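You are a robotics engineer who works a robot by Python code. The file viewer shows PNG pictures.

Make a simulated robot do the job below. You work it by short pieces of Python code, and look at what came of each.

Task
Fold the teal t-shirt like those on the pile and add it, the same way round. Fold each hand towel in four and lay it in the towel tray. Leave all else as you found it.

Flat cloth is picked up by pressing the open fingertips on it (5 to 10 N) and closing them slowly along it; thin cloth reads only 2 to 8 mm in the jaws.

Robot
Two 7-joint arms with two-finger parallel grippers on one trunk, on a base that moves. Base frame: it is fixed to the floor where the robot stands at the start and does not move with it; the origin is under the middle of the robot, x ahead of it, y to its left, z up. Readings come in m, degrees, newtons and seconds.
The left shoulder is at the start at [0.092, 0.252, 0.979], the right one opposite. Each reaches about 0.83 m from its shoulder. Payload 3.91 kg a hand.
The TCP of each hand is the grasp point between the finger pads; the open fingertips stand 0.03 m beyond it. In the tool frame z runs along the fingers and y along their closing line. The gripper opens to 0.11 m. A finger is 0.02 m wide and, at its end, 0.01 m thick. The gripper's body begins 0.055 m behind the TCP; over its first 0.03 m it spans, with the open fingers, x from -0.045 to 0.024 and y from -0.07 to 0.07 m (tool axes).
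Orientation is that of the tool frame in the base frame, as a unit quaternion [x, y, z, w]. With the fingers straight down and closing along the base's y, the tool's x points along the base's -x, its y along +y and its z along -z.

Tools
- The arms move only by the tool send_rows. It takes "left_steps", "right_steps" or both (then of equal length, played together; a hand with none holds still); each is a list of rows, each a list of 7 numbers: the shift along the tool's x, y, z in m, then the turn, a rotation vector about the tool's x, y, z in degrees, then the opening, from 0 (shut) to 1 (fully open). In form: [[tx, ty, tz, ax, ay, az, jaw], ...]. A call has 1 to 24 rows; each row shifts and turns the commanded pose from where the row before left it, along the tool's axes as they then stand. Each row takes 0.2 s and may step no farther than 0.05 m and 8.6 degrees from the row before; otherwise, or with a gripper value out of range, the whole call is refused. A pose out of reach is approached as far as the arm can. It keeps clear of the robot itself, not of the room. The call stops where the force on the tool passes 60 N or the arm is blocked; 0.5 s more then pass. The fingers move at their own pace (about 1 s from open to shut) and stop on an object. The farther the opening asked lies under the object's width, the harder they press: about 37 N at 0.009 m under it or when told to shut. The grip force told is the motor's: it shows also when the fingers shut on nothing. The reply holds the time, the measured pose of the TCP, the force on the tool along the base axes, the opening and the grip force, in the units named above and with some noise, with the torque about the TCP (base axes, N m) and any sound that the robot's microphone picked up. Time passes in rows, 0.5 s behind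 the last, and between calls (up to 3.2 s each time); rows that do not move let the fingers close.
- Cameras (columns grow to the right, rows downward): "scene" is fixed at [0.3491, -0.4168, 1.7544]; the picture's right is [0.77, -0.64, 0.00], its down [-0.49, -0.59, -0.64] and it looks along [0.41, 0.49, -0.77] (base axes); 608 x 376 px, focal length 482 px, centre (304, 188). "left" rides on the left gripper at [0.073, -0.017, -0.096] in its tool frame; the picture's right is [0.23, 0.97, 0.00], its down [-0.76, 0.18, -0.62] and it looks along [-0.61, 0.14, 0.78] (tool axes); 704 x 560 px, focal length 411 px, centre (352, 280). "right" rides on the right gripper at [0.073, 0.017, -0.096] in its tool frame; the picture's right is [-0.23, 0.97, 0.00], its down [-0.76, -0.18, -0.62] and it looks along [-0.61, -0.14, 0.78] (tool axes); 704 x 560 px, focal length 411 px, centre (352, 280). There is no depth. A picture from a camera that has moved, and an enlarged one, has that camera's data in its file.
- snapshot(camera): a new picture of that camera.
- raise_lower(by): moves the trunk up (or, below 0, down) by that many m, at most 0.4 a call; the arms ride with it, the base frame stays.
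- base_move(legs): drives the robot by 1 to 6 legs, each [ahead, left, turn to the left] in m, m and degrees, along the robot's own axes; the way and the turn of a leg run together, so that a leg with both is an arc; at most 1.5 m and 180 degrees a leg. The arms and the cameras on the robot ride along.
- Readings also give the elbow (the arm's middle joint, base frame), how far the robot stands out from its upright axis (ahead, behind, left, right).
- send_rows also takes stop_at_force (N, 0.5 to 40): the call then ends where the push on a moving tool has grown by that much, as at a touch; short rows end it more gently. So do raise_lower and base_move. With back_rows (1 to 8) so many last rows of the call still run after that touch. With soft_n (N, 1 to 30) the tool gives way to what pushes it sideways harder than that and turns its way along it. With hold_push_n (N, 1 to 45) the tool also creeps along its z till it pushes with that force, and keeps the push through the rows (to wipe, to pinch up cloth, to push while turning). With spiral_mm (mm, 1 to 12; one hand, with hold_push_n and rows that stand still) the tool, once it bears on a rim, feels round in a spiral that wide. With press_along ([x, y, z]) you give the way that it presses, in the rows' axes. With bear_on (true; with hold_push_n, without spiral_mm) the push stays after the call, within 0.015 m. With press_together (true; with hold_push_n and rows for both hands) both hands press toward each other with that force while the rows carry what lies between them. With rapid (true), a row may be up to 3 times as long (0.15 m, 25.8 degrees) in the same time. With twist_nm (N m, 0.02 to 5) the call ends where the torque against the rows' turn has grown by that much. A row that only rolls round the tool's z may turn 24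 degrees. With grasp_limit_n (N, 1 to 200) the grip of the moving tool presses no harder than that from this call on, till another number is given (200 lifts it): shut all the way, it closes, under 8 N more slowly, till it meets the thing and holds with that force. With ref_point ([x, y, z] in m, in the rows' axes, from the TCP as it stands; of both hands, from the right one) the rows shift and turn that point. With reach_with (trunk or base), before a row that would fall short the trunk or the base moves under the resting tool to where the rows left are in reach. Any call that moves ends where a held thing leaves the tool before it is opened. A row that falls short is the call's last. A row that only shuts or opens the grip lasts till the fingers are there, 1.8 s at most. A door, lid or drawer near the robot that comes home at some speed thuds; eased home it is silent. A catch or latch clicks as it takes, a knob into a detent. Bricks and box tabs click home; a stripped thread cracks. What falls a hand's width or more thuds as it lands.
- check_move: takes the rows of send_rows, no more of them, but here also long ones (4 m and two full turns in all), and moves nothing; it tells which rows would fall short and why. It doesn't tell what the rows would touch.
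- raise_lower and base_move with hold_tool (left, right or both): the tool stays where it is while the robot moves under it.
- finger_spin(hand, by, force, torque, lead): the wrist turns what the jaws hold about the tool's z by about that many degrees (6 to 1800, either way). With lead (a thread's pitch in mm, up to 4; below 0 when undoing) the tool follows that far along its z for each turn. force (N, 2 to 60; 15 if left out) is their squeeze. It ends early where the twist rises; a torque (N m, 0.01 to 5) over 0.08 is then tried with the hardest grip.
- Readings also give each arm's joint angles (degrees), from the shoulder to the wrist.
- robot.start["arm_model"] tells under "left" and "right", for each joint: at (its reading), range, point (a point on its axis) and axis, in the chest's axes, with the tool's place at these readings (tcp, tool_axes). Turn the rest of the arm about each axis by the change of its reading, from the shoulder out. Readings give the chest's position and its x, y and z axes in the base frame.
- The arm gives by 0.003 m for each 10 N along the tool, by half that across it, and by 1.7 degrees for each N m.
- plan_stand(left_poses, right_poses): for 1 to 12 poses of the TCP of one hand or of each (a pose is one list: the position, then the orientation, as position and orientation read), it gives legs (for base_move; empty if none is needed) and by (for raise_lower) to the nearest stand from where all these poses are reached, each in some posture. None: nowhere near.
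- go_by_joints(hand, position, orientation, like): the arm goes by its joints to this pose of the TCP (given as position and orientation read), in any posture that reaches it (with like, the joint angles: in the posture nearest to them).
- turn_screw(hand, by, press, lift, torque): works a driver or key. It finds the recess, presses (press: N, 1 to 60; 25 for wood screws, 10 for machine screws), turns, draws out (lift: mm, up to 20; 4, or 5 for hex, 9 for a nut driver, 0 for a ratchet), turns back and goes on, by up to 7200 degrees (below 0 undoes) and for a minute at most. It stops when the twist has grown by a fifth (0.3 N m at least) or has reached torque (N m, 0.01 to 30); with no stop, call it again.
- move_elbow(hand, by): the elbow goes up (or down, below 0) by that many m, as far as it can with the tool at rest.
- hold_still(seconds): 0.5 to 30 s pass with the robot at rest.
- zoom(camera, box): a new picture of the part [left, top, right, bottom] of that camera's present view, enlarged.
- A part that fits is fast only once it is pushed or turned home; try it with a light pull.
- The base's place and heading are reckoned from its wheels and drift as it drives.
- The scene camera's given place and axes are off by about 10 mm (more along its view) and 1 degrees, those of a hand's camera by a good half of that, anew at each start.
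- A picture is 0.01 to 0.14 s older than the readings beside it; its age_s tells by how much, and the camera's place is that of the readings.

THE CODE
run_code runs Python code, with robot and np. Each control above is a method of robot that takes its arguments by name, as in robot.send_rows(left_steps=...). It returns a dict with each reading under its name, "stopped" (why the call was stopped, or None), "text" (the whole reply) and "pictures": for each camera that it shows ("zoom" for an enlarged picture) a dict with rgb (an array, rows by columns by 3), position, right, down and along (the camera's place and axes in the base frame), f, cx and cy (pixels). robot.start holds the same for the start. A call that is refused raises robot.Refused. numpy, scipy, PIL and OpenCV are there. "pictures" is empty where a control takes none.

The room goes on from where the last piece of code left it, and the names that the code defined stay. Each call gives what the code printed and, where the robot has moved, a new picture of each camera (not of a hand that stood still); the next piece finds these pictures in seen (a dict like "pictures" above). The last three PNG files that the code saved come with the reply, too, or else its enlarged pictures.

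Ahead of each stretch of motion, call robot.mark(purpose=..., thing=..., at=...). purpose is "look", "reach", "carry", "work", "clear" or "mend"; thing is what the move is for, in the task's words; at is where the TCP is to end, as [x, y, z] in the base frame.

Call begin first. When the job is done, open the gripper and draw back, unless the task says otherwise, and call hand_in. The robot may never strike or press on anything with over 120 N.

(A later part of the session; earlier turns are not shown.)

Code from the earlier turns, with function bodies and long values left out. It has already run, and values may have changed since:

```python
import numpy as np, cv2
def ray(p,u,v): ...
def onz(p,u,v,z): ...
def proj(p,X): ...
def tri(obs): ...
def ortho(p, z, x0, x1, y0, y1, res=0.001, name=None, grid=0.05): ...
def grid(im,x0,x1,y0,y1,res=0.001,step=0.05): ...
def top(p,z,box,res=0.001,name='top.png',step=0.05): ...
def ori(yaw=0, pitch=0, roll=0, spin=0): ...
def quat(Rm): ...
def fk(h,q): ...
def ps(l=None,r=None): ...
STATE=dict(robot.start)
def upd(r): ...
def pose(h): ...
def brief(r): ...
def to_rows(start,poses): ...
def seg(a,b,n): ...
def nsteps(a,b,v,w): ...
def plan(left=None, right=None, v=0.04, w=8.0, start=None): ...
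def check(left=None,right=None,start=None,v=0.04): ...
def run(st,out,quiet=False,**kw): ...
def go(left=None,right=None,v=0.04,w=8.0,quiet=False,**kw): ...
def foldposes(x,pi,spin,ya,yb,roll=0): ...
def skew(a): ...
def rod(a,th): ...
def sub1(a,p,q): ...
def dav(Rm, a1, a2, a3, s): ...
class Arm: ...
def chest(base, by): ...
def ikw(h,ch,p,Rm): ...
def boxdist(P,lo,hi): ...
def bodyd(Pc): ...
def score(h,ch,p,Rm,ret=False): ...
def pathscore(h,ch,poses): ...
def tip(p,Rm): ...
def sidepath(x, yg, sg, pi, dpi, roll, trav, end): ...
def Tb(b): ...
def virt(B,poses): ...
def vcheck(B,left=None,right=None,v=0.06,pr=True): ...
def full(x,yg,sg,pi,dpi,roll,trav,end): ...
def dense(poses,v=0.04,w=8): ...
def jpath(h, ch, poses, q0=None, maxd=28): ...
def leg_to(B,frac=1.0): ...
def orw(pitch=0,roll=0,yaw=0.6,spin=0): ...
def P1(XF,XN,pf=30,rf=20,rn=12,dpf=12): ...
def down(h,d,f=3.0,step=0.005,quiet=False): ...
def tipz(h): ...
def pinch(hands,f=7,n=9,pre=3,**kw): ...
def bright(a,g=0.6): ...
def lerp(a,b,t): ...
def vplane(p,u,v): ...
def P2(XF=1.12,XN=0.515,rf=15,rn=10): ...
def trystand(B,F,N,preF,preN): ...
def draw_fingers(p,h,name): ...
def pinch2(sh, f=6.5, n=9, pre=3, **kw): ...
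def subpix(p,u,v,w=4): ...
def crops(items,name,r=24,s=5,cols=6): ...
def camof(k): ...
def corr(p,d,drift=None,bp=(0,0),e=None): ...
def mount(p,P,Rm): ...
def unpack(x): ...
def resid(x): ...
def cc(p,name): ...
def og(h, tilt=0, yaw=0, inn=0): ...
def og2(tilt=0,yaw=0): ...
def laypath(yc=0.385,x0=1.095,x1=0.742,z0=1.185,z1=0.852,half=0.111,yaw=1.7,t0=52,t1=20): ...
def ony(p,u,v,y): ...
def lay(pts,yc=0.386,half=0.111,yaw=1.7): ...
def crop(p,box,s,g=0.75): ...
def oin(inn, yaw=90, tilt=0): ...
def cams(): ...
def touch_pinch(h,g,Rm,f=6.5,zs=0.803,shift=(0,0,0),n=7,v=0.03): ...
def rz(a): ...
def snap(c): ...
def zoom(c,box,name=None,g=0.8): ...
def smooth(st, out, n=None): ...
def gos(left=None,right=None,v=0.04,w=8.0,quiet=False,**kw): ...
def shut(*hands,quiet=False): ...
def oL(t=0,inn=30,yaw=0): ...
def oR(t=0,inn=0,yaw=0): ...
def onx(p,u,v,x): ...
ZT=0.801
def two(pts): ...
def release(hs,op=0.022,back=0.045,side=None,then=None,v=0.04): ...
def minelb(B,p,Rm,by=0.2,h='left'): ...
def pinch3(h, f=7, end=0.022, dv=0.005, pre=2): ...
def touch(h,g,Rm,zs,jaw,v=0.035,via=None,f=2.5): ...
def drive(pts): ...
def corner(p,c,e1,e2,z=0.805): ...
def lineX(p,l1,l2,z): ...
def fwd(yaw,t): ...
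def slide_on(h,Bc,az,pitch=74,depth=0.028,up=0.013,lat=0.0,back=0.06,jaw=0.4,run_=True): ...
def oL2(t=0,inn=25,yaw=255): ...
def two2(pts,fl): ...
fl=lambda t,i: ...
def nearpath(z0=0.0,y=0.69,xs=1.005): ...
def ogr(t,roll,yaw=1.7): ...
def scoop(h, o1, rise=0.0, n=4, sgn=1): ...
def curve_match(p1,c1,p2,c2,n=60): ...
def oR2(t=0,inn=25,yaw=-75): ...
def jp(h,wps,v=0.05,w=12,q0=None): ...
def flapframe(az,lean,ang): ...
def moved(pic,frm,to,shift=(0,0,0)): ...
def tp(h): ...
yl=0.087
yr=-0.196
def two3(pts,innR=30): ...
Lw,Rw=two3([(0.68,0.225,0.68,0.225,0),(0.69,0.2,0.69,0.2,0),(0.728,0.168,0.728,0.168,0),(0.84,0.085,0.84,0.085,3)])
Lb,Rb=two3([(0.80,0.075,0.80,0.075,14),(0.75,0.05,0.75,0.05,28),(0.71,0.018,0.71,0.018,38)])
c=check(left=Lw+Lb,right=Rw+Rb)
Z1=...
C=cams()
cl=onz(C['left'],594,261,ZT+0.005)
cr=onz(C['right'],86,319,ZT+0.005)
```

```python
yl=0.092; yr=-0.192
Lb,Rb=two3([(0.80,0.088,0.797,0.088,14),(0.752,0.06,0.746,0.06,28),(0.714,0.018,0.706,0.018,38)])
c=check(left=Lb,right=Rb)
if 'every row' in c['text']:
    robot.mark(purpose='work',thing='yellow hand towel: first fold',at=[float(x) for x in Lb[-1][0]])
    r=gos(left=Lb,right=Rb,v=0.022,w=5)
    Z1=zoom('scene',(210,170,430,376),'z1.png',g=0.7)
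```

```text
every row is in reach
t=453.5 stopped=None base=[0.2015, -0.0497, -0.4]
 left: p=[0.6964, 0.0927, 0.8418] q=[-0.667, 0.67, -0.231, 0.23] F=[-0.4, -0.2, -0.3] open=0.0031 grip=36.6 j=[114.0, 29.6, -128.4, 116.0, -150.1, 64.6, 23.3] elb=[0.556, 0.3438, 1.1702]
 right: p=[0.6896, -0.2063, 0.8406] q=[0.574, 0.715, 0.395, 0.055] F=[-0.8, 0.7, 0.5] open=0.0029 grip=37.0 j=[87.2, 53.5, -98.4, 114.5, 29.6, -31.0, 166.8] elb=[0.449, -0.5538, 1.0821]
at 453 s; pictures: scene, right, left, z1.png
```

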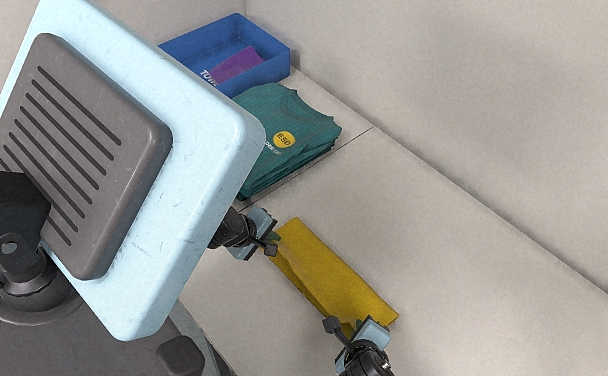

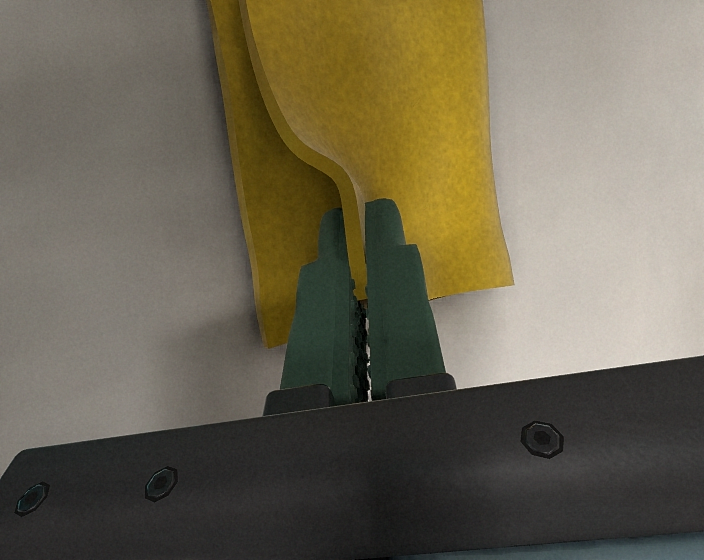

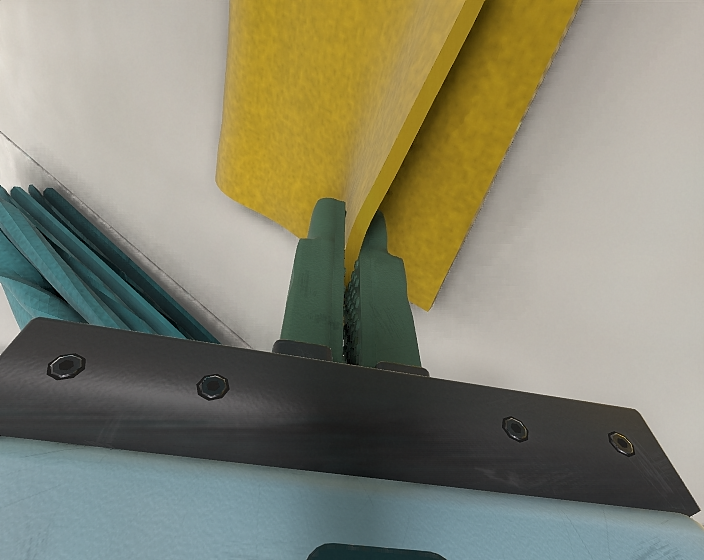

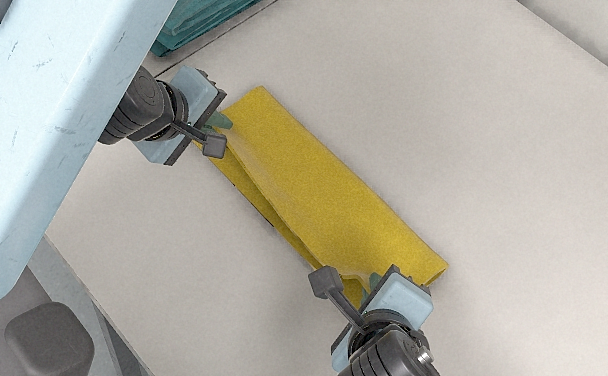

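```python
C=cams()
a=onz(C['left'],429,311,ZT+0.003); b=onz(C['left'],217,185,ZT+0.008); print(a,b,b-a)
a=onz(C['right'],267,348,ZT+0.003); b=onz(C['right'],514,285,ZT+0.008); print(a,b,b-a)
for uv in [(218,130),(225,60),(230,5)]: print(onz(C['left'],*uv,ZT+0.008))
for uv in [(500,220),(488,120),(483,5)]: print(onz(C['right'],*uv,ZT+0.008))
```

```text
[0.676 0.117 0.804] [0.801 0.12  0.809] [0.124 0.003 0.005]
[ 0.67  -0.227  0.804] [ 0.795 -0.233  0.809] [ 0.126 -0.006  0.005]
[0.801 0.092 0.809]
[0.798 0.061 0.809]
[0.797 0.041 0.809]
[ 0.791 -0.2    0.809]
[ 0.791 -0.154  0.809]
[ 0.797 -0.104  0.809]
at 453 s; pictures: none, as the robot has not moved
```

```python
thenL=[(*tip((0.665,0.09,0.90),ori(70,0,-22)),0.3),(*tip((0.735,0.08,0.885),ori(0)),0.05/0.11)]
thenR=[(*tip((0.62,-0.27,0.93),oR2(25,18,-70)),0.3),(*tip((0.60,-0.34,1.02),ori(0,15)),0.45)]
robot.mark(purpose='clear',thing='yellow hand towel',at=[float(x) for x in thenL[-1][0]])
r=release(['left','right'],op=0.028,back=0.047,side={'left':[-0.018,0,-0.008],'right':[-0.018,0,-0.008]},then={'left':thenL,'right':thenR},v=0.035)
Z1=zoom('scene',(210,170,430,376),'z1.png',g=0.7)
```

```text
every row is in reach
t=458.4 stopped=None base=[0.2015, -0.0497, -0.4]
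 left: p=[0.7344, 0.0808, 0.9151] q=[-0.001, 1.0, 0.003, 0.001] F=[-0.6, -0.1, -0.3] open=0.051 grip=0.1 j=[123.9, 23.5, -120.0, 88.6, -78.0, 65.7, -119.9] elb=[0.5669, 0.309, 1.2269]
 right: p=[0.5922, -0.3391, 1.0484] q=[0.001, 0.991, -0.002, 0.132] F=[-0.1, 0.6, 0.5] open=0.0493 grip=0.0 j=[117.5, 69.8, -84.2, 135.8, 84.9, -90.1, 65.7] elb=[0.3921, -0.6059, 1.194]
at 458 s; pictures: scene, right, left, z1.png
```

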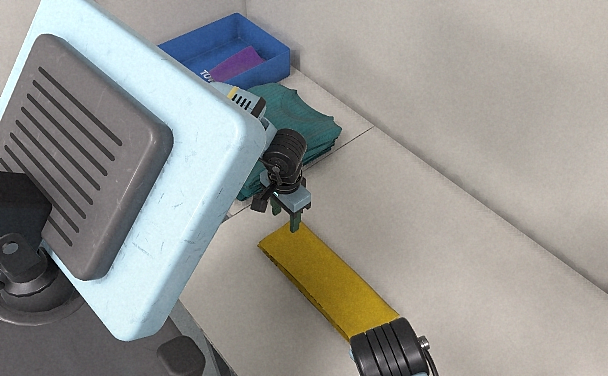

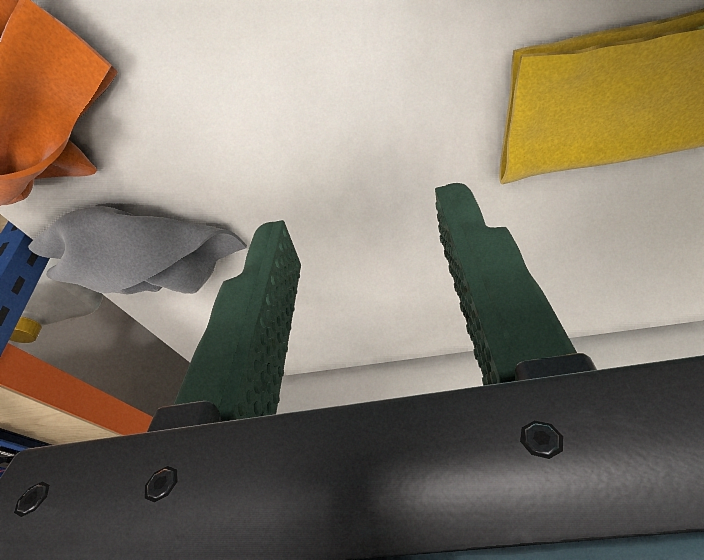

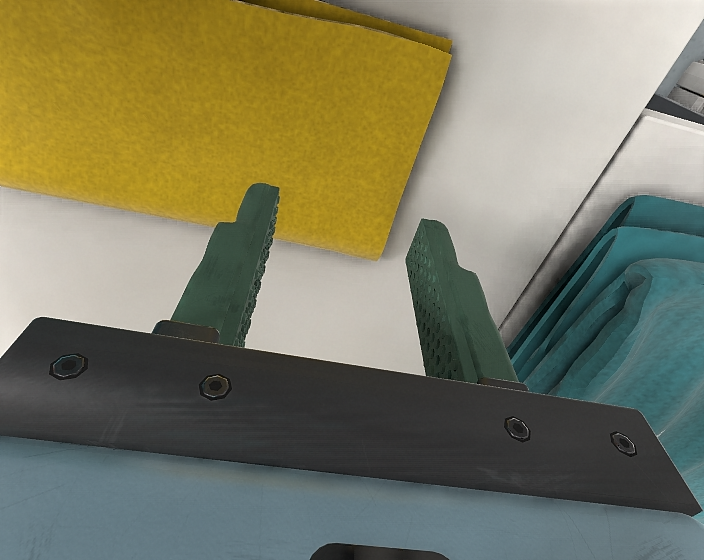

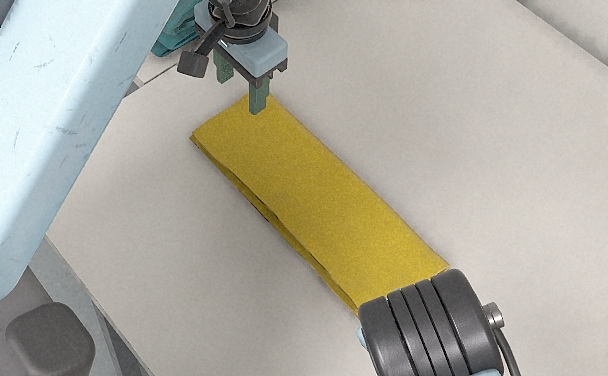

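```python
C=cams(); PARK1=C['right']
a=onz(C['left'],452,41,ZT+0.004); a2=onz(C['left'],451,54,ZT+0.008); b=onz(C['left'],381,260,ZT+0.007); print(a,a2,b)
print(onz(C['left'],418,160,ZT+0.008),onz(C['left'],0,186,ZT+0.007))
print(onz(C['right'],513,50,ZT+0.004),onz(C['right'],521,56,ZT+0.008),onz(C['right'],502,183,ZT+0.007))
B6=(0.205,0.275,0)
ZF=0.806
P=[((0.775,0.70,1.13),0),((0.775,0.70,1.095),0),((0.83,0.70,1.045),5),((0.96,0.70,0.935),20),((0.90,0.70,0.92),12),((0.84,0.70,0.875),6),((0.81,0.70,0.84),4)]
for p_,t in P: print(p_,minelb(B6,*tip(p_,og2(t,1.7))))
vcheck(B6,left=[tip((0.735,0.35,1.15),ori(45))]+[tip(p_,og2(t,1.7)) for p_,t in P])
```

```text
[0.676 0.116 0.805] [0.681 0.117 0.809] [0.799 0.118 0.808]
[0.731 0.119 0.809] [ 0.799 -0.099  0.808]
[ 0.669 -0.225  0.805] [ 0.672 -0.22   0.809] [ 0.796 -0.226  0.808]
(0.775, 0.7, 1.13) (np.float64(0.48), np.float64(0.76), np.float64(1.28))
(0.775, 0.7, 1.095) (np.float64(0.47), np.float64(0.77), np.float64(1.26))
(0.83, 0.7, 1.045) (np.float64(0.49), np.float64(0.74), np.float64(1.23))
(0.96, 0.7, 0.935) None
(0.9, 0.7, 0.92) (np.float64(0.54), np.float64(0.69), np.float64(1.15))
(0.84, 0.7, 0.875) (np.float64(0.5), np.float64(0.74), np.float64(1.13))
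(0.81, 0.7, 0.84) (np.float64(0.48), np.float64(0.75), np.float64(1.11))
(0.205, 0.275, 0) 21 left hand would fall short: row 17 (row 17: the arm is stretched; short by 0.019 m and 2.0 degrees; another posture of the arm reaches the last pose; with reach_with the robot looks for a place from which the rows are in reach)
at 458 s; pictures: scene
```

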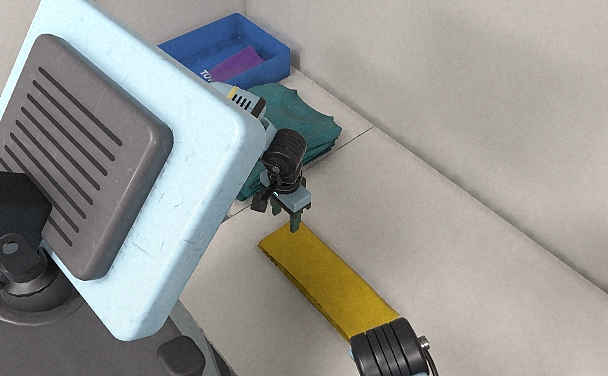

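```python
for B in [(0.205,0.275,0),(0.225,0.28,0)]:
    P=[((0.772,0.70,1.13),0),((0.772,0.70,1.09),0),((0.835,0.70,1.045),10),((0.95,0.70,0.93),30),((0.90,0.70,0.915),18),((0.85,0.70,0.875),8),((0.823,0.70,0.84),2)]
    vcheck(B,left=[tip((0.735,0.35,1.15),ori(45))]+[tip(p_,og2(t,1.7)) for p_,t in P])
    print([minelb(B,*tip(p_,og2(t,1.7))) for p_,t in P], np.hypot(B[0]-0.51,B[1]-0.2))
```

```text
(0.205, 0.275, 0) 20 every row is in reach
[(np.float64(0.48), np.float64(0.76), np.float64(1.28)), (np.float64(0.47), np.float64(0.77), np.float64(1.26)), (np.float64(0.48), np.float64(0.76), np.float64(1.23)), (np.float64(0.52), np.float64(0.71), np.float64(1.14)), (np.float64(0.51), np.float64(0.72), np.float64(1.15)), (np.float64(0.5), np.float64(0.73), np.float64(1.13)), (np.float64(0.5), np.float64(0.73), np.float64(1.11))] 0.31408597549078826
(0.225, 0.28, 0) 20 every row is in reach
[(np.float64(0.46), np.float64(0.78), np.float64(1.28)), (np.float64(0.45), np.float64(0.79), np.float64(1.27)), (np.float64(0.46), np.float64(0.78), np.float64(1.22)), (np.float64(0.5), np.float64(0.74), np.float64(1.15)), (np.float64(0.49), np.float64(0.75), np.float64(1.15)), (np.float64(0.48), np.float64(0.76), np.float64(1.13)), (np.float64(0.48), np.float64(0.76), np.float64(1.11))] 0.2960152023123137
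at 458 s; pictures: scene
```

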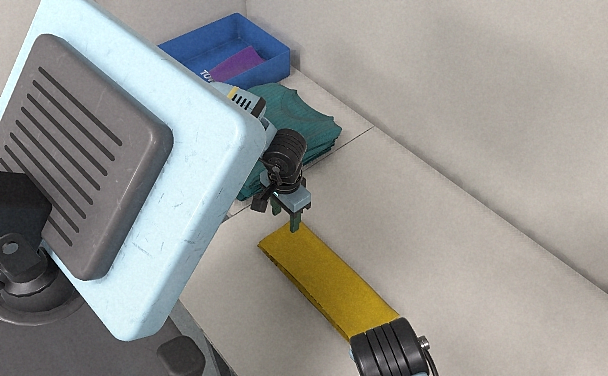

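```python
g=(0.740,0.079)
robot.mark(purpose='reach',thing='end of the half-folded yellow hand towel',at=[g[0],g[1],ZT+0.036])
touch('left',g,ori(0),ZT+0.007,0.052/0.11,v=0.025)
r=pinch3('left',f=6,end=0.024)
```

```text
touch (array([0.74 , 0.078, 0.808]), np.float64(0.80840011999844)) True
t=464.0 stopped=None base=[0.2015, -0.0497, -0.4]
 left: p=[0.7402, 0.0792, 0.8365] q=[0.002, 1.0, 0.001, 0.001] F=[-1.0, 1.7, 6.2] open=0.0092 grip=35.5 j=[115.5, 20.1, -122.8, 81.7, -81.7, 59.2, -121.5] elb=[0.576, 0.2901, 1.18]
 right: p=[0.5919, -0.3392, 1.0485] q=[0.002, 0.991, -0.002, 0.133] F=[-0.5, 0.5, 0.4] open=0.0493 grip=0.0 j=[117.5, 69.8, -84.2, 135.8, 84.8, -90.0, 65.7] elb=[0.3921, -0.6059, 1.194]
at 464 s; pictures: scene, left
```

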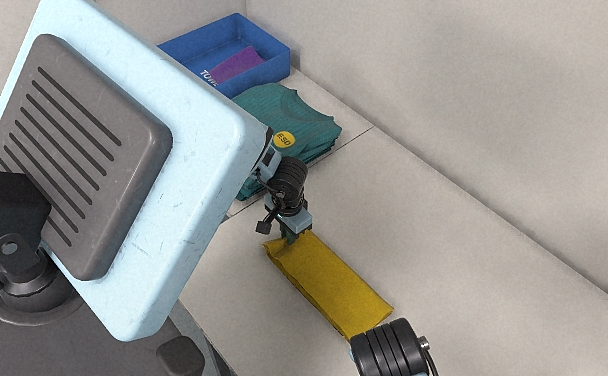

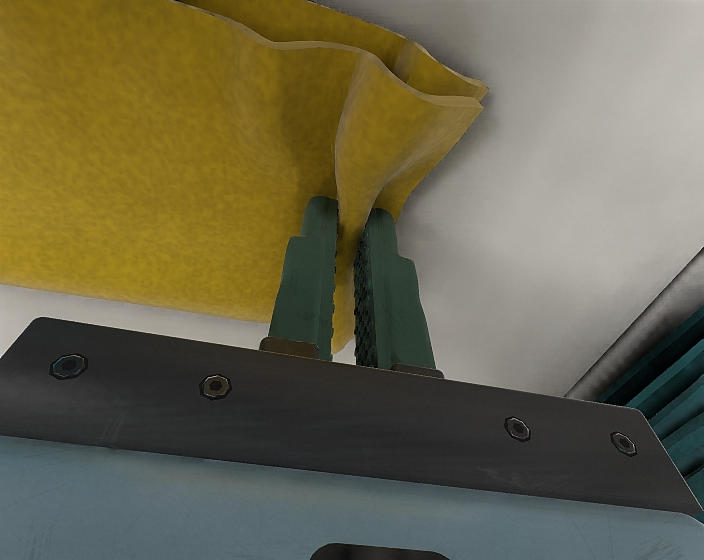

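```python
W=[tip((0.74,0.055,0.87),ori(0)),tip((0.74,-0.03,1.0),ori(5)),tip((0.74,-0.07,1.10),ori(15)),tip((0.75,0.0,1.18),ori(55)),tip((0.765,0.13,1.205),og2(5,1.7))]
c=check(left=W)
if 'every row' in c['text']:
    robot.mark(purpose='carry',thing='yellow hand towel',at=[0.772,0.70,1.16])
    r=gos(left=W,v=0.03,w=5.5)
    Z1=zoom('scene',(200,60,400,260),'z1.png',g=0.7)
```

```text
every row is in reach
t=473.2 stopped=None base=[0.2015, -0.0497, -0.4]
 left: p=[0.7632, 0.1288, 1.2316] q=[0.716, -0.697, 0.027, -0.029] F=[-0.5, 0.3, -0.9] open=0.0077 grip=29.2 j=[153.7, 23.4, -118.0, 71.5, -55.1, 91.2, -48.1] elb=[0.5011, 0.3084, 1.378]
 right: p=[0.5924, -0.3393, 1.0485] q=[0.002, 0.991, -0.002, 0.132] F=[-0.4, 0.6, 0.5] open=0.0493 grip=0.2 j=[117.3, 69.8, -84.3, 135.7, 84.7, -90.0, 65.7] elb=[0.3921, -0.6059, 1.1951]
at 473 s; pictures: scene, left, z1.png
```

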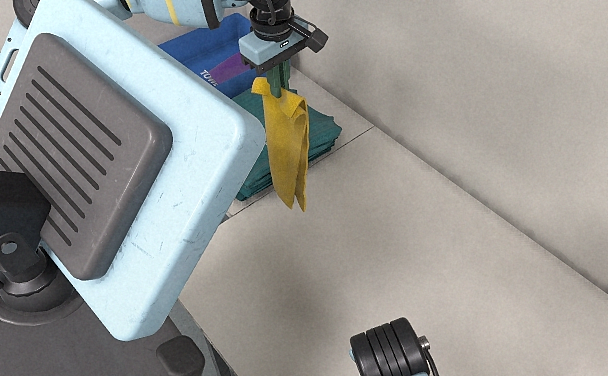

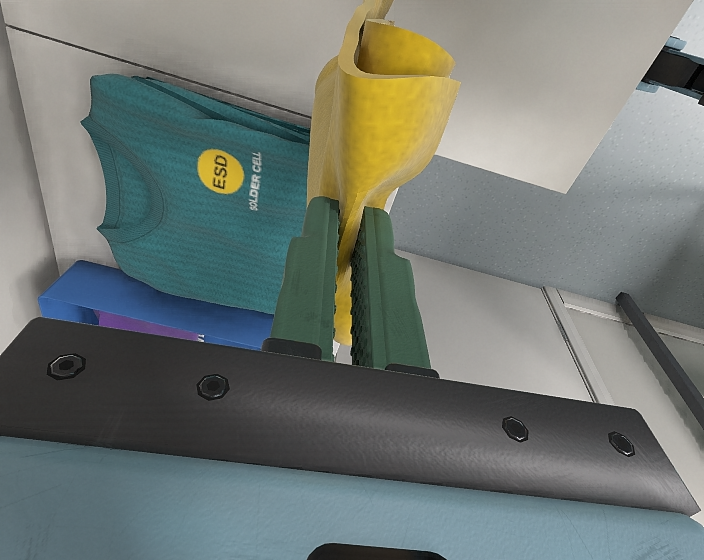

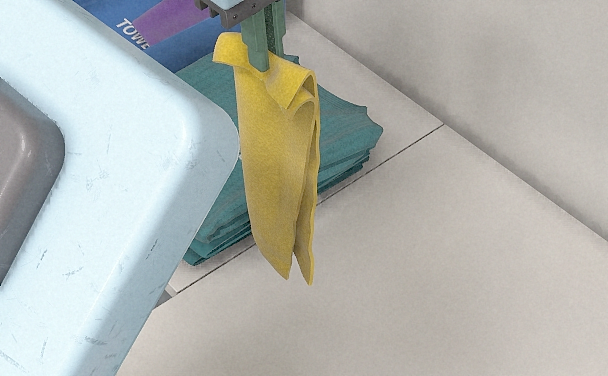

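```python
robot.mark(purpose='carry',thing='yellow hand towel',at=[0.775,0.70,1.16])
r=drive([(0.205,0.275,0)])
if not r['stopped']:
    W=[tip((0.78,0.62,1.205),og2(3,1.7)),tip((0.785,0.70,1.19),og2(0,1.7)),tip((0.785,0.70,1.125),og2(0,1.7))]
    c=check(left=W)
    if 'every row' in c['text']:
        r=gos(left=W,v=0.028,w=5)
        upd(robot.hold_still(seconds=1.0))
        Z1=zoom('scene',(220,90,420,290),'z1.png',g=0.7)
```

```text
t=477.2 stopped=None base=[0.2063, 0.2777, -0.2]
 left: p=[0.7651, 0.4596, 1.2323] q=[0.718, -0.695, 0.027, -0.029] F=[-0.7, -0.1, -0.8] open=0.0077 grip=29.0 j=[153.8, 23.4, -118.0, 71.4, -55.1, 91.3, -48.1] elb=[0.5021, 0.6379, 1.3782]
 right: p=[0.5963, -0.0088, 1.0482] q=[-0.001, 0.991, -0.002, 0.132] F=[-0.2, 0.4, 0.5] open=0.0493 grip=0.0 j=[117.3, 69.8, -84.3, 135.7, 84.7, -90.0, 65.7] elb=[0.398, -0.276, 1.1949]
every row is in reach
t=481.2 stopped=None base=[0.2063, 0.278, -0.2]
 left: p=[0.7848, 0.7016, 1.1547] q=[0.72, -0.694, 0.002, -0.002] F=[-0.3, 0.3, -0.8] open=0.0077 grip=29.3 j=[146.3, 43.3, -123.8, 62.1, -64.8, 93.6, -75.5] elb=[0.4799, 0.741, 1.311]
 right: p=[0.5963, -0.0078, 1.0484] q=[-0.001, 0.991, -0.002, 0.132] F=[-0.2, 0.5, 0.5] open=0.0493 grip=0.2 j=[117.3, 69.8, -84.4, 135.7, 84.7, -89.9, 65.7] elb=[0.397, -0.2751, 1.195]
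at 482 s; pictures: scene, right, left, z1.png
```

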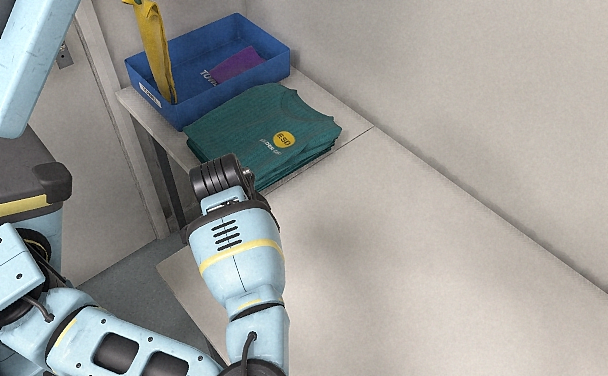

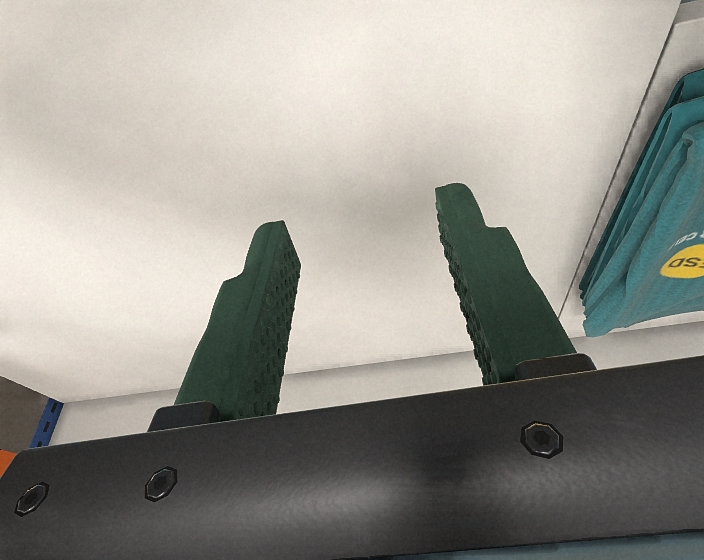

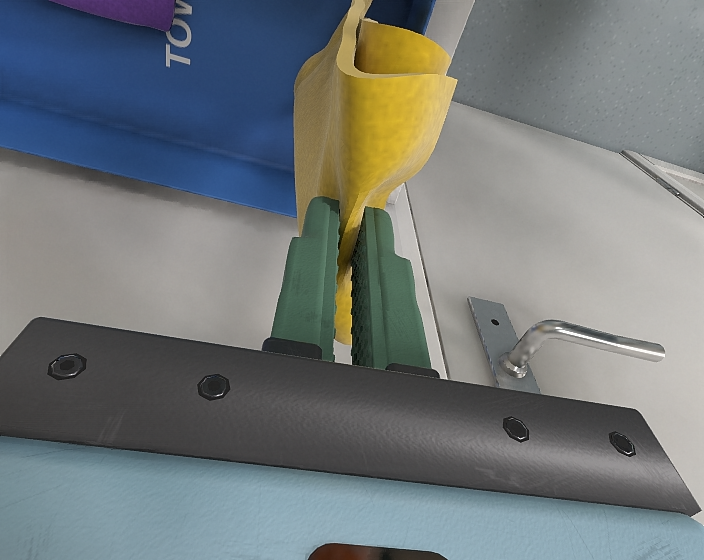

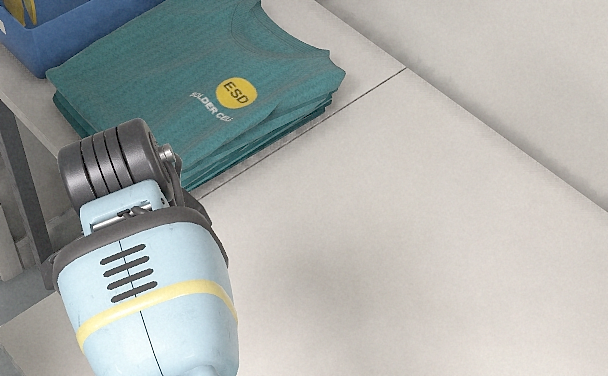

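```python
Z1=zoom('scene',(110,0,300,135),'z1.png',g=0.7)
for p_ in [(0.785,0.70,1.125),(0.785,0.64,0.845),(0.785,0.76,0.845),(0.745,0.60,0.895),(0.745,0.86,0.895)]: print(p_,proj(Z1,p_))
L1=snap('left')
for uv in [(165,30),(178,0),(300,180),(0,105),(430,25)]: print(uv,onz(L1,*uv,0.81))
print(onz(L1,430,25,0.895))
```

```text
(0.785, 0.7, 1.125) [147.234   5.234]
(0.785, 0.64, 0.845) [237.358 281.543]
(0.785, 0.76, 0.845) [180.59  225.281]
(0.745, 0.6, 0.895) [213.369 278.966]
(0.745, 0.86, 0.895) [ 91.951 156.771]
(165, 30) [0.959 0.724 0.81 ]
(178, 0) [0.948 0.697 0.81 ]
(300, 180) [0.808 0.839 0.81 ]
(0, 105) [1.126 0.84  0.81 ]
(430, 25) [0.721 0.654 0.81 ]
[0.737 0.649 0.895]
at 484 s; pictures: z1.png
```

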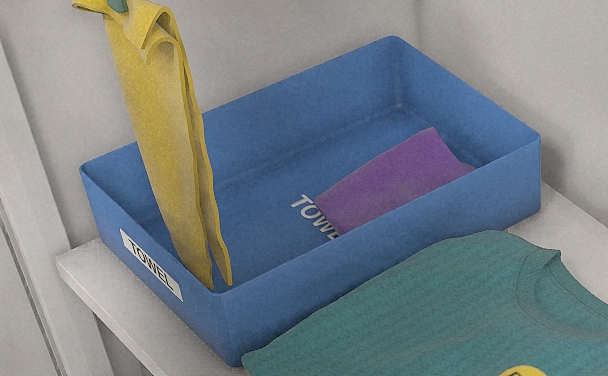

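```python
P=[((0.778,0.70,1.098),0),((0.797,0.70,1.075),3),((0.84,0.701,1.04),10),((0.952,0.704,0.93),30)]
W=[tip(p_,og2(t,1.7)) for p_,t in P]
c=check(left=W)
if 'every row' in c['text']:
    robot.mark(purpose='work',thing='yellow hand towel: second fold in the tray',at=[float(x) for x in W[-1][0]])
    r=gos(left=W,v=0.02,w=5)
    Z1=zoom('scene',(110,0,300,135),'z1.png',g=0.7)
```

```text
every row is in reach
t=488.4 stopped=None base=[0.2064, 0.278, -0.2]
 left: p=[0.9354, 0.7023, 0.9555] q=[0.692, -0.675, 0.179, -0.182] F=[-0.6, 0.2, -0.5] open=0.0075 grip=28.8 j=[116.2, 36.4, -115.3, 46.0, -76.7, 46.7, -79.4] elb=[0.5399, 0.7061, 1.1859]
 right: p=[0.5964, -0.0079, 1.0483] q=[-0.001, 0.991, -0.002, 0.132] F=[-0.3, 0.6, 0.4] open=0.0493 grip=0.0 j=[117.4, 69.8, -84.3, 135.7, 84.8, -90.0, 65.7] elb=[0.398, -0.2751, 1.195]
at 488 s; pictures: scene, left, z1.png
```

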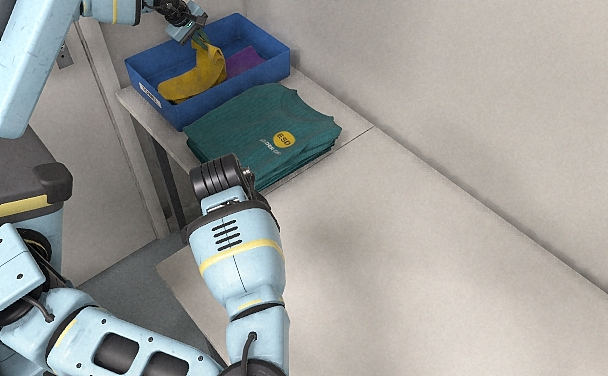

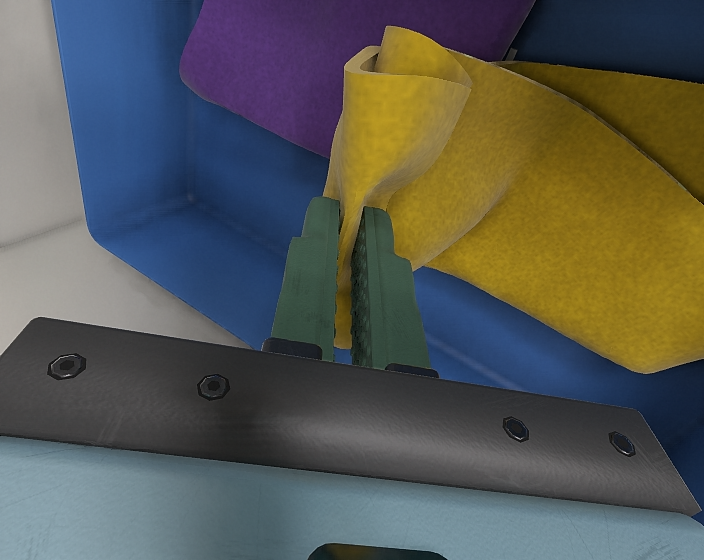

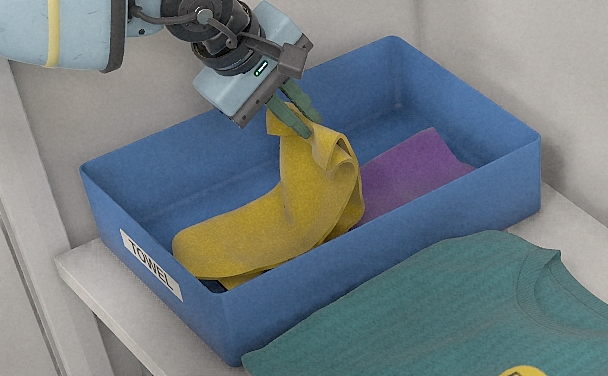

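```python
Z1=zoom('scene',(145,45,245,110),'z1.png',g=0.6); L1=snap('left'); ZL=zoom('left',(400,40,704,400),'z2.png',g=0.6)
for uv in [(520,63),(704,84),(704,205),(620,125),(645,373),(704,357),(430,267)]: print(uv,onz(L1,*uv,0.812))
```

```text
(520, 63) [0.933 0.646 0.812]
(704, 84) [0.858 0.63  0.812]
(704, 205) [0.826 0.673 0.812]
(620, 125) [0.877 0.655 0.812]
(645, 373) [0.788 0.77  0.812]
(704, 357) [0.774 0.743 0.812]
(430, 267) [0.929 0.775 0.812]
at 488 s; pictures: z1.png, z2.png
```

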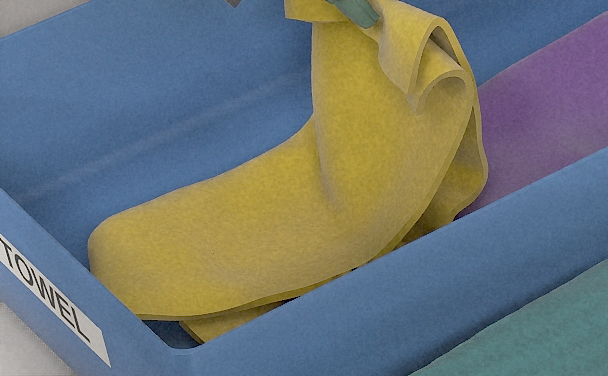

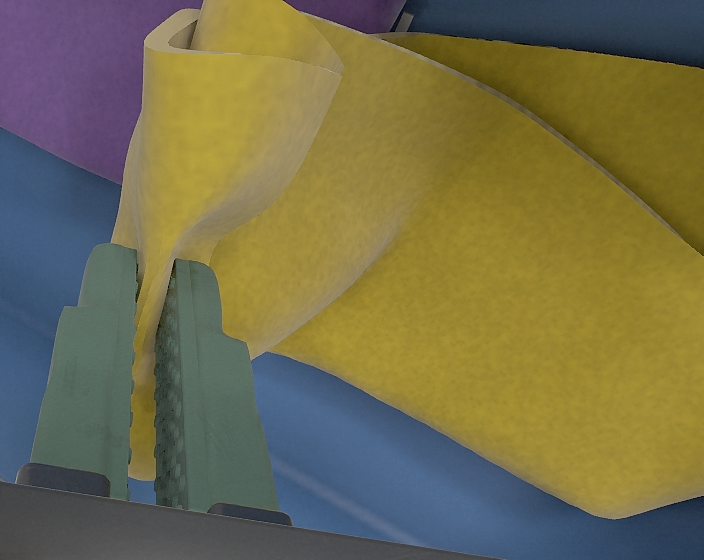

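```python
print('top layer open edge'); curve_match(L1,[(704,205),(660,160),(620,125),(560,88)],Z1,[(130,315),(200,312),(280,298),(370,265),(410,235),(450,175)],n=150)
print('bottom layer open edge'); curve_match(L1,[(704,84),(600,69),(520,63)],Z1,[(200,342),(300,295),(400,245),(450,220),(485,185)],n=150)
print('closed side'); curve_match(L1,[(430,267),(530,315),(645,373),(704,357)],Z1,[(310,120),(270,150),(200,180),(110,218),(90,240),(92,275),(130,315)],n=150)
print(onz(Z1,180,322,0.808))
```

```text
top layer open edge
(704, 205) [0.828 0.672 0.819] 0.7 (273, 299)
(660, 160) [0.856 0.661 0.824] 0.9 (329, 280)
(620, 125) [0.879 0.653 0.83 ] 0.4 (375, 262)
(560, 88) [0.908 0.646 0.851] 0.9 (424, 214)
bottom layer open edge
(704, 84) [0.865 0.629 0.853] 0.2 (370, 260)
(600, 69) [0.898 0.635 0.848] 0.7 (420, 235)
(520, 63) [0.928 0.643 0.846] 1.0 (460, 210)
closed side
(430, 267) [0.921 0.768 0.832] 28.6 (310, 120)
(530, 315) [0.864 0.753 0.842] 0.4 (246, 160)
(645, 373) [0.777 0.784 0.789] 0.0 (93, 277)
(704, 357) [0.807 0.713 0.874] 0.2 (178, 189)
[0.786 0.699 0.808]
at 488 s; pictures: none, as the robot has not moved
```

```python
W=[tip((0.912,0.703,0.945),og2(10,1.7))]
c=check(left=W)
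if 'every row' in c['text']:
    robot.mark(purpose='work',thing='yellow hand towel: second fold in the tray',at=[0.823,0.70,0.87])
    r=gos(left=W,v=0.02,w=5)
    Z1=zoom('scene',(145,45,245,110),'z1.png',g=0.6); ZL=zoom('left',(380,20,704,330),'z2.png',g=0.6)
```

```text
every row is in reach
t=490.4 stopped=None base=[0.2064, 0.278, -0.2]
 left: p=[0.9078, 0.7031, 0.9746] q=[0.715, -0.694, 0.062, -0.064] F=[-0.6, 0.1, -0.8] open=0.0075 grip=28.4 j=[113.6, 22.8, -111.8, 16.3, -68.1, 75.2, -96.1] elb=[0.5728, 0.634, 1.1759]
 right: p=[0.5964, -0.0079, 1.0484] q=[-0.001, 0.991, -0.002, 0.132] F=[-0.3, 0.6, 0.2] open=0.0493 grip=0.0 j=[117.4, 69.8, -84.3, 135.7, 84.8, -90.0, 65.7] elb=[0.398, -0.2751, 1.195]
at 490 s; pictures: scene, left, z1.png, z2.png
```

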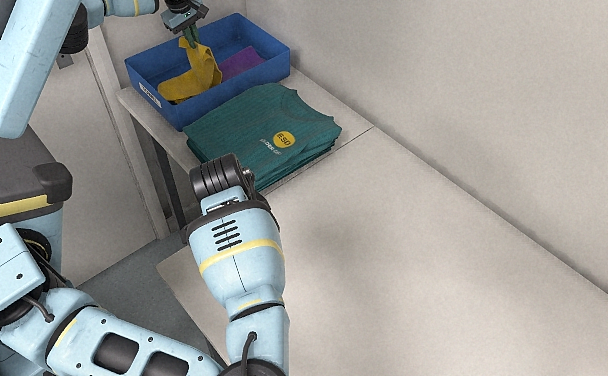

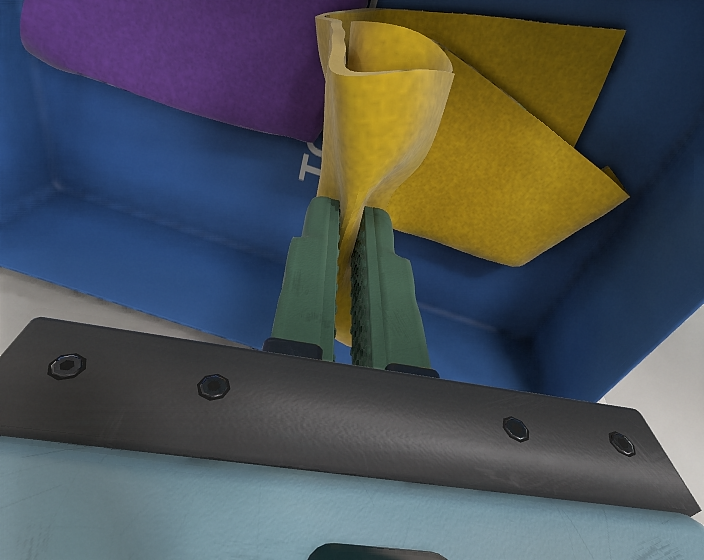

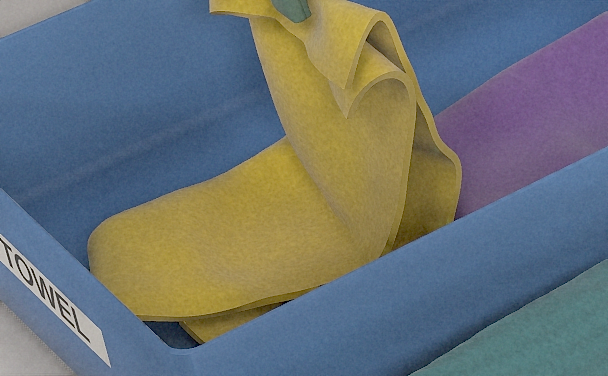

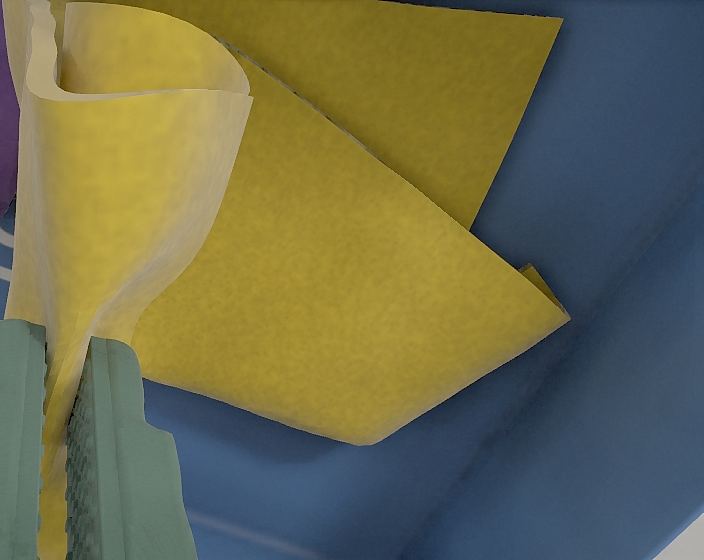

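```python
B=tuple(STATE['robot x, y, heading'])
P1=[((0.88,0.70,1.03),10),((0.83,0.695,1.13),6),((0.78,0.69,1.195),3),((0.705,0.69,1.195),0),((0.70,0.69,1.11),0)]
P2=[((0.76,0.692,1.095),5),((0.82,0.694,1.055),14),((0.90,0.696,0.985),28),((0.995,0.70,0.915),43)]
for p_,t in P1+P2: print(p_,minelb(B,*tip(p_,og2(t,1.7))))
c=check(left=[tip(p_,og2(t,1.7)) for p_,t in P1+P2])
```

```text
(0.88, 0.7, 1.03) (np.float64(0.52), np.float64(0.71), np.float64(1.22))
(0.83, 0.695, 1.13) (np.float64(0.5), np.float64(0.73), np.float64(1.28))
(0.78, 0.69, 1.195) (np.float64(0.48), np.float64(0.74), np.float64(1.31))
(0.705, 0.69, 1.195) (np.float64(0.45), np.float64(0.79), np.float64(1.39))
(0.7, 0.69, 1.11) (np.float64(0.45), np.float64(0.81), np.float64(1.38))
(0.76, 0.692, 1.095) (np.float64(0.45), np.float64(0.79), np.float64(1.33))
(0.82, 0.694, 1.055) (np.float64(0.45), np.float64(0.78), np.float64(1.26))
(0.9, 0.696, 0.985) (np.float64(0.47), np.float64(0.76), np.float64(1.18))
(0.995, 0.7, 0.915) (np.float64(0.53), np.float64(0.7), np.float64(1.12))
every row is in reach
at 490 s; pictures: scene
```

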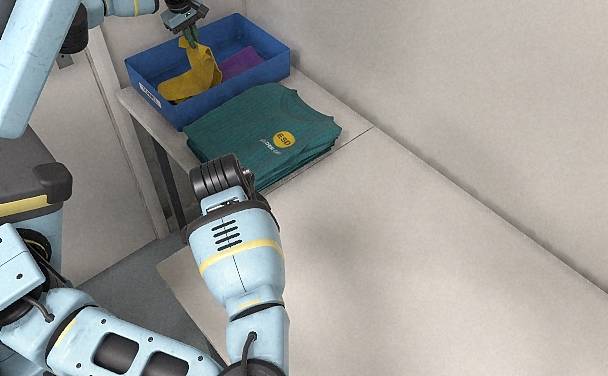

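```python
P1=[((0.87,0.70,1.03),8),((0.82,0.695,1.13),4),((0.78,0.69,1.195),2),((0.71,0.69,1.195),-10),((0.70,0.69,1.115),-16)]
for p_,t in P1: print(p_,minelb(B,*tip(p_,og2(t,1.7))))
W=[tip(p_,og2(t,1.7)) for p_,t in P1]
c=check(left=W)
if 'every row' in c['text']:
    robot.mark(purpose='mend',thing='yellow hand towel: lay its lower half again',at=[float(x) for x in W[-1][0]])
    r=gos(left=W,v=0.028,w=5)
    Z1=zoom('scene',(80,0,270,135),'z1.png',g=0.7)
```

```text
(0.87, 0.7, 1.03) (np.float64(0.52), np.float64(0.72), np.float64(1.22))
(0.82, 0.695, 1.13) (np.float64(0.5), np.float64(0.73), np.float64(1.28))
(0.78, 0.69, 1.195) (np.float64(0.49), np.float64(0.74), np.float64(1.31))
(0.71, 0.69, 1.195) (np.float64(0.47), np.float64(0.75), np.float64(1.33))
(0.7, 0.69, 1.115) (np.float64(0.45), np.float64(0.77), np.float64(1.26))
every row is in reach
t=496.6 stopped=None base=[0.2064, 0.278, -0.2]
 left: p=[0.7081, 0.6906, 1.1442] q=[0.711, -0.689, -0.097, 0.1] F=[-0.8, 0.1, -1.1] open=0.0075 grip=28.5 j=[146.3, 49.0, -120.7, 73.2, -62.5, 107.8, -68.3] elb=[0.4609, 0.765, 1.301]
 right: p=[0.5963, -0.0079, 1.0484] q=[-0.001, 0.991, -0.002, 0.132] F=[-0.2, 0.6, 0.5] open=0.0493 grip=0.0 j=[117.2, 69.8, -84.4, 135.7, 84.7, -89.9, 65.7] elb=[0.397, -0.2751, 1.195]
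at 497 s; pictures: scene, left, z1.png
```

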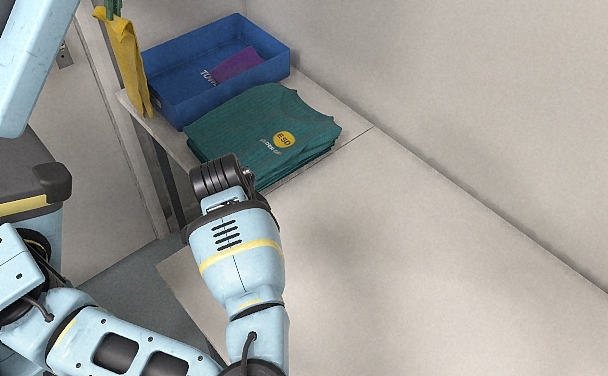

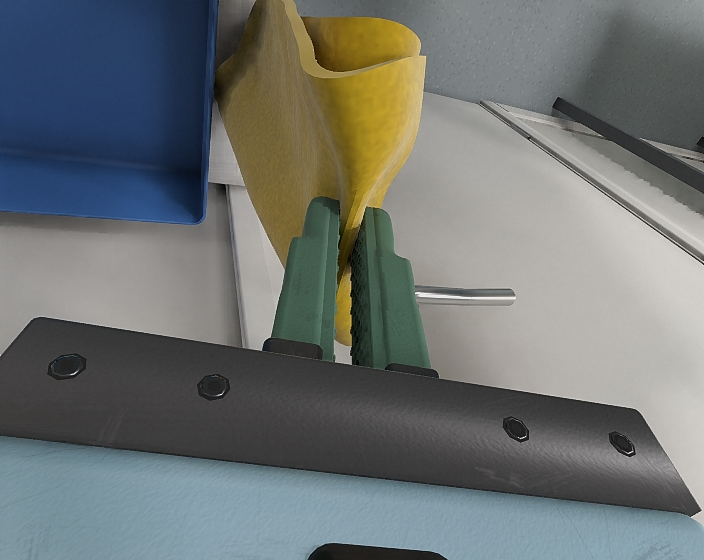

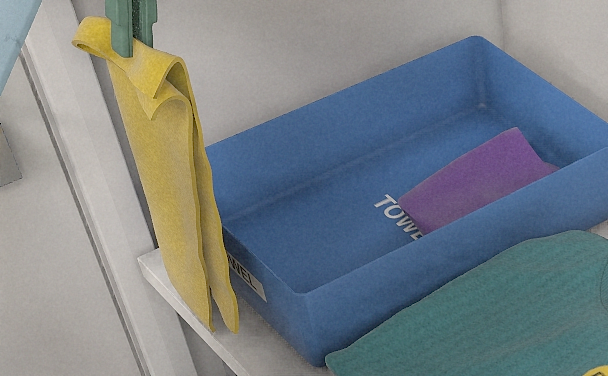

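```python
P2=[((0.755,0.692,1.09),-8),((0.82,0.694,1.04),6),((0.885,0.696,0.985),20)]
W=[tip(p_,og2(t,1.7)) for p_,t in P2]
c=check(left=W)
if 'every row' in c['text']:
    robot.mark(purpose='work',thing='yellow hand towel: second fold in the tray',at=[0.975,0.70,0.937])
    r=gos(left=W,v=0.022,w=5)
    Z1=zoom('scene',(90,0,280,135),'z1.png',g=0.7)
```

```text
every row is in reach
t=502.4 stopped=None base=[0.2063, 0.278, -0.2]
 left: p=[0.8742, 0.6946, 1.0123] q=[0.707, -0.686, 0.119, -0.124] F=[-0.9, 0.0, -0.8] open=0.007 grip=27.8 j=[127.7, 43.9, -118.0, 62.9, -78.6, 61.4, -71.4] elb=[0.508, 0.742, 1.235]
 right: p=[0.5964, -0.0078, 1.0484] q=[-0.001, 0.991, -0.002, 0.132] F=[-0.3, 0.6, 0.4] open=0.0493 grip=0.1 j=[117.3, 69.8, -84.3, 135.7, 84.7, -90.0, 65.7] elb=[0.3981, -0.2749, 1.195]
at 503 s; pictures: scene, left, z1.png
```

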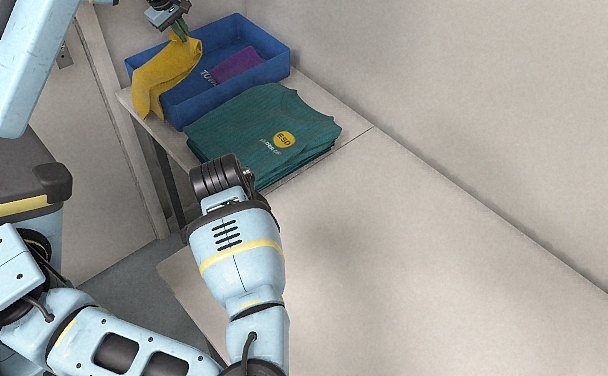

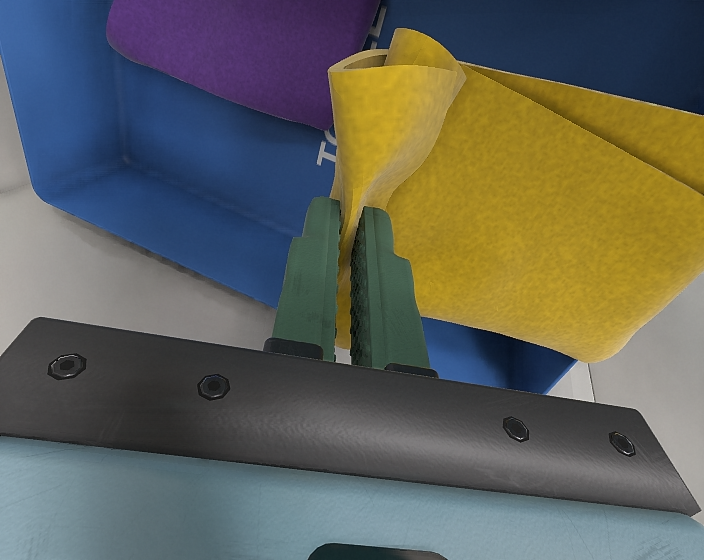

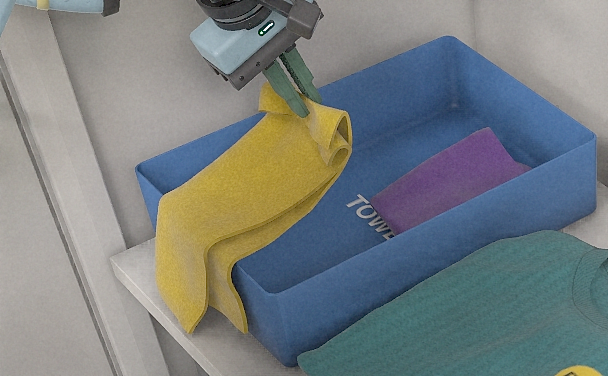

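```python
P2=[((0.94,0.698,0.95),32),((0.995,0.70,0.92),43)]
W=[tip(p_,og2(t,1.7)) for p_,t in P2]
c=check(left=W)
if 'every row' in c['text']:
    r=gos(left=W,v=0.022,w=5)
    Z1=zoom('scene',(110,0,300,135),'z1.png',g=0.7)
```

```text
every row is in reach
t=505.1 stopped=None base=[0.2063, 0.278, -0.2]
 left: p=[0.9744, 0.6999, 0.9431] q=[0.665, -0.65, 0.258, -0.263] F=[-0.8, 0.1, -0.9] open=0.007 grip=27.3 j=[110.8, 34.1, -113.4, 41.5, -80.5, 30.5, -78.2] elb=[0.5458, 0.695, 1.1611]
 right: p=[0.5963, -0.0078, 1.0485] q=[-0.001, 0.991, -0.002, 0.132] F=[-0.5, 0.5, 0.3] open=0.0493 grip=0.1 j=[117.2, 69.8, -84.4, 135.7, 84.7, -89.9, 65.7] elb=[0.397, -0.275, 1.1948]
at 505 s; pictures: scene, left, z1.png
```

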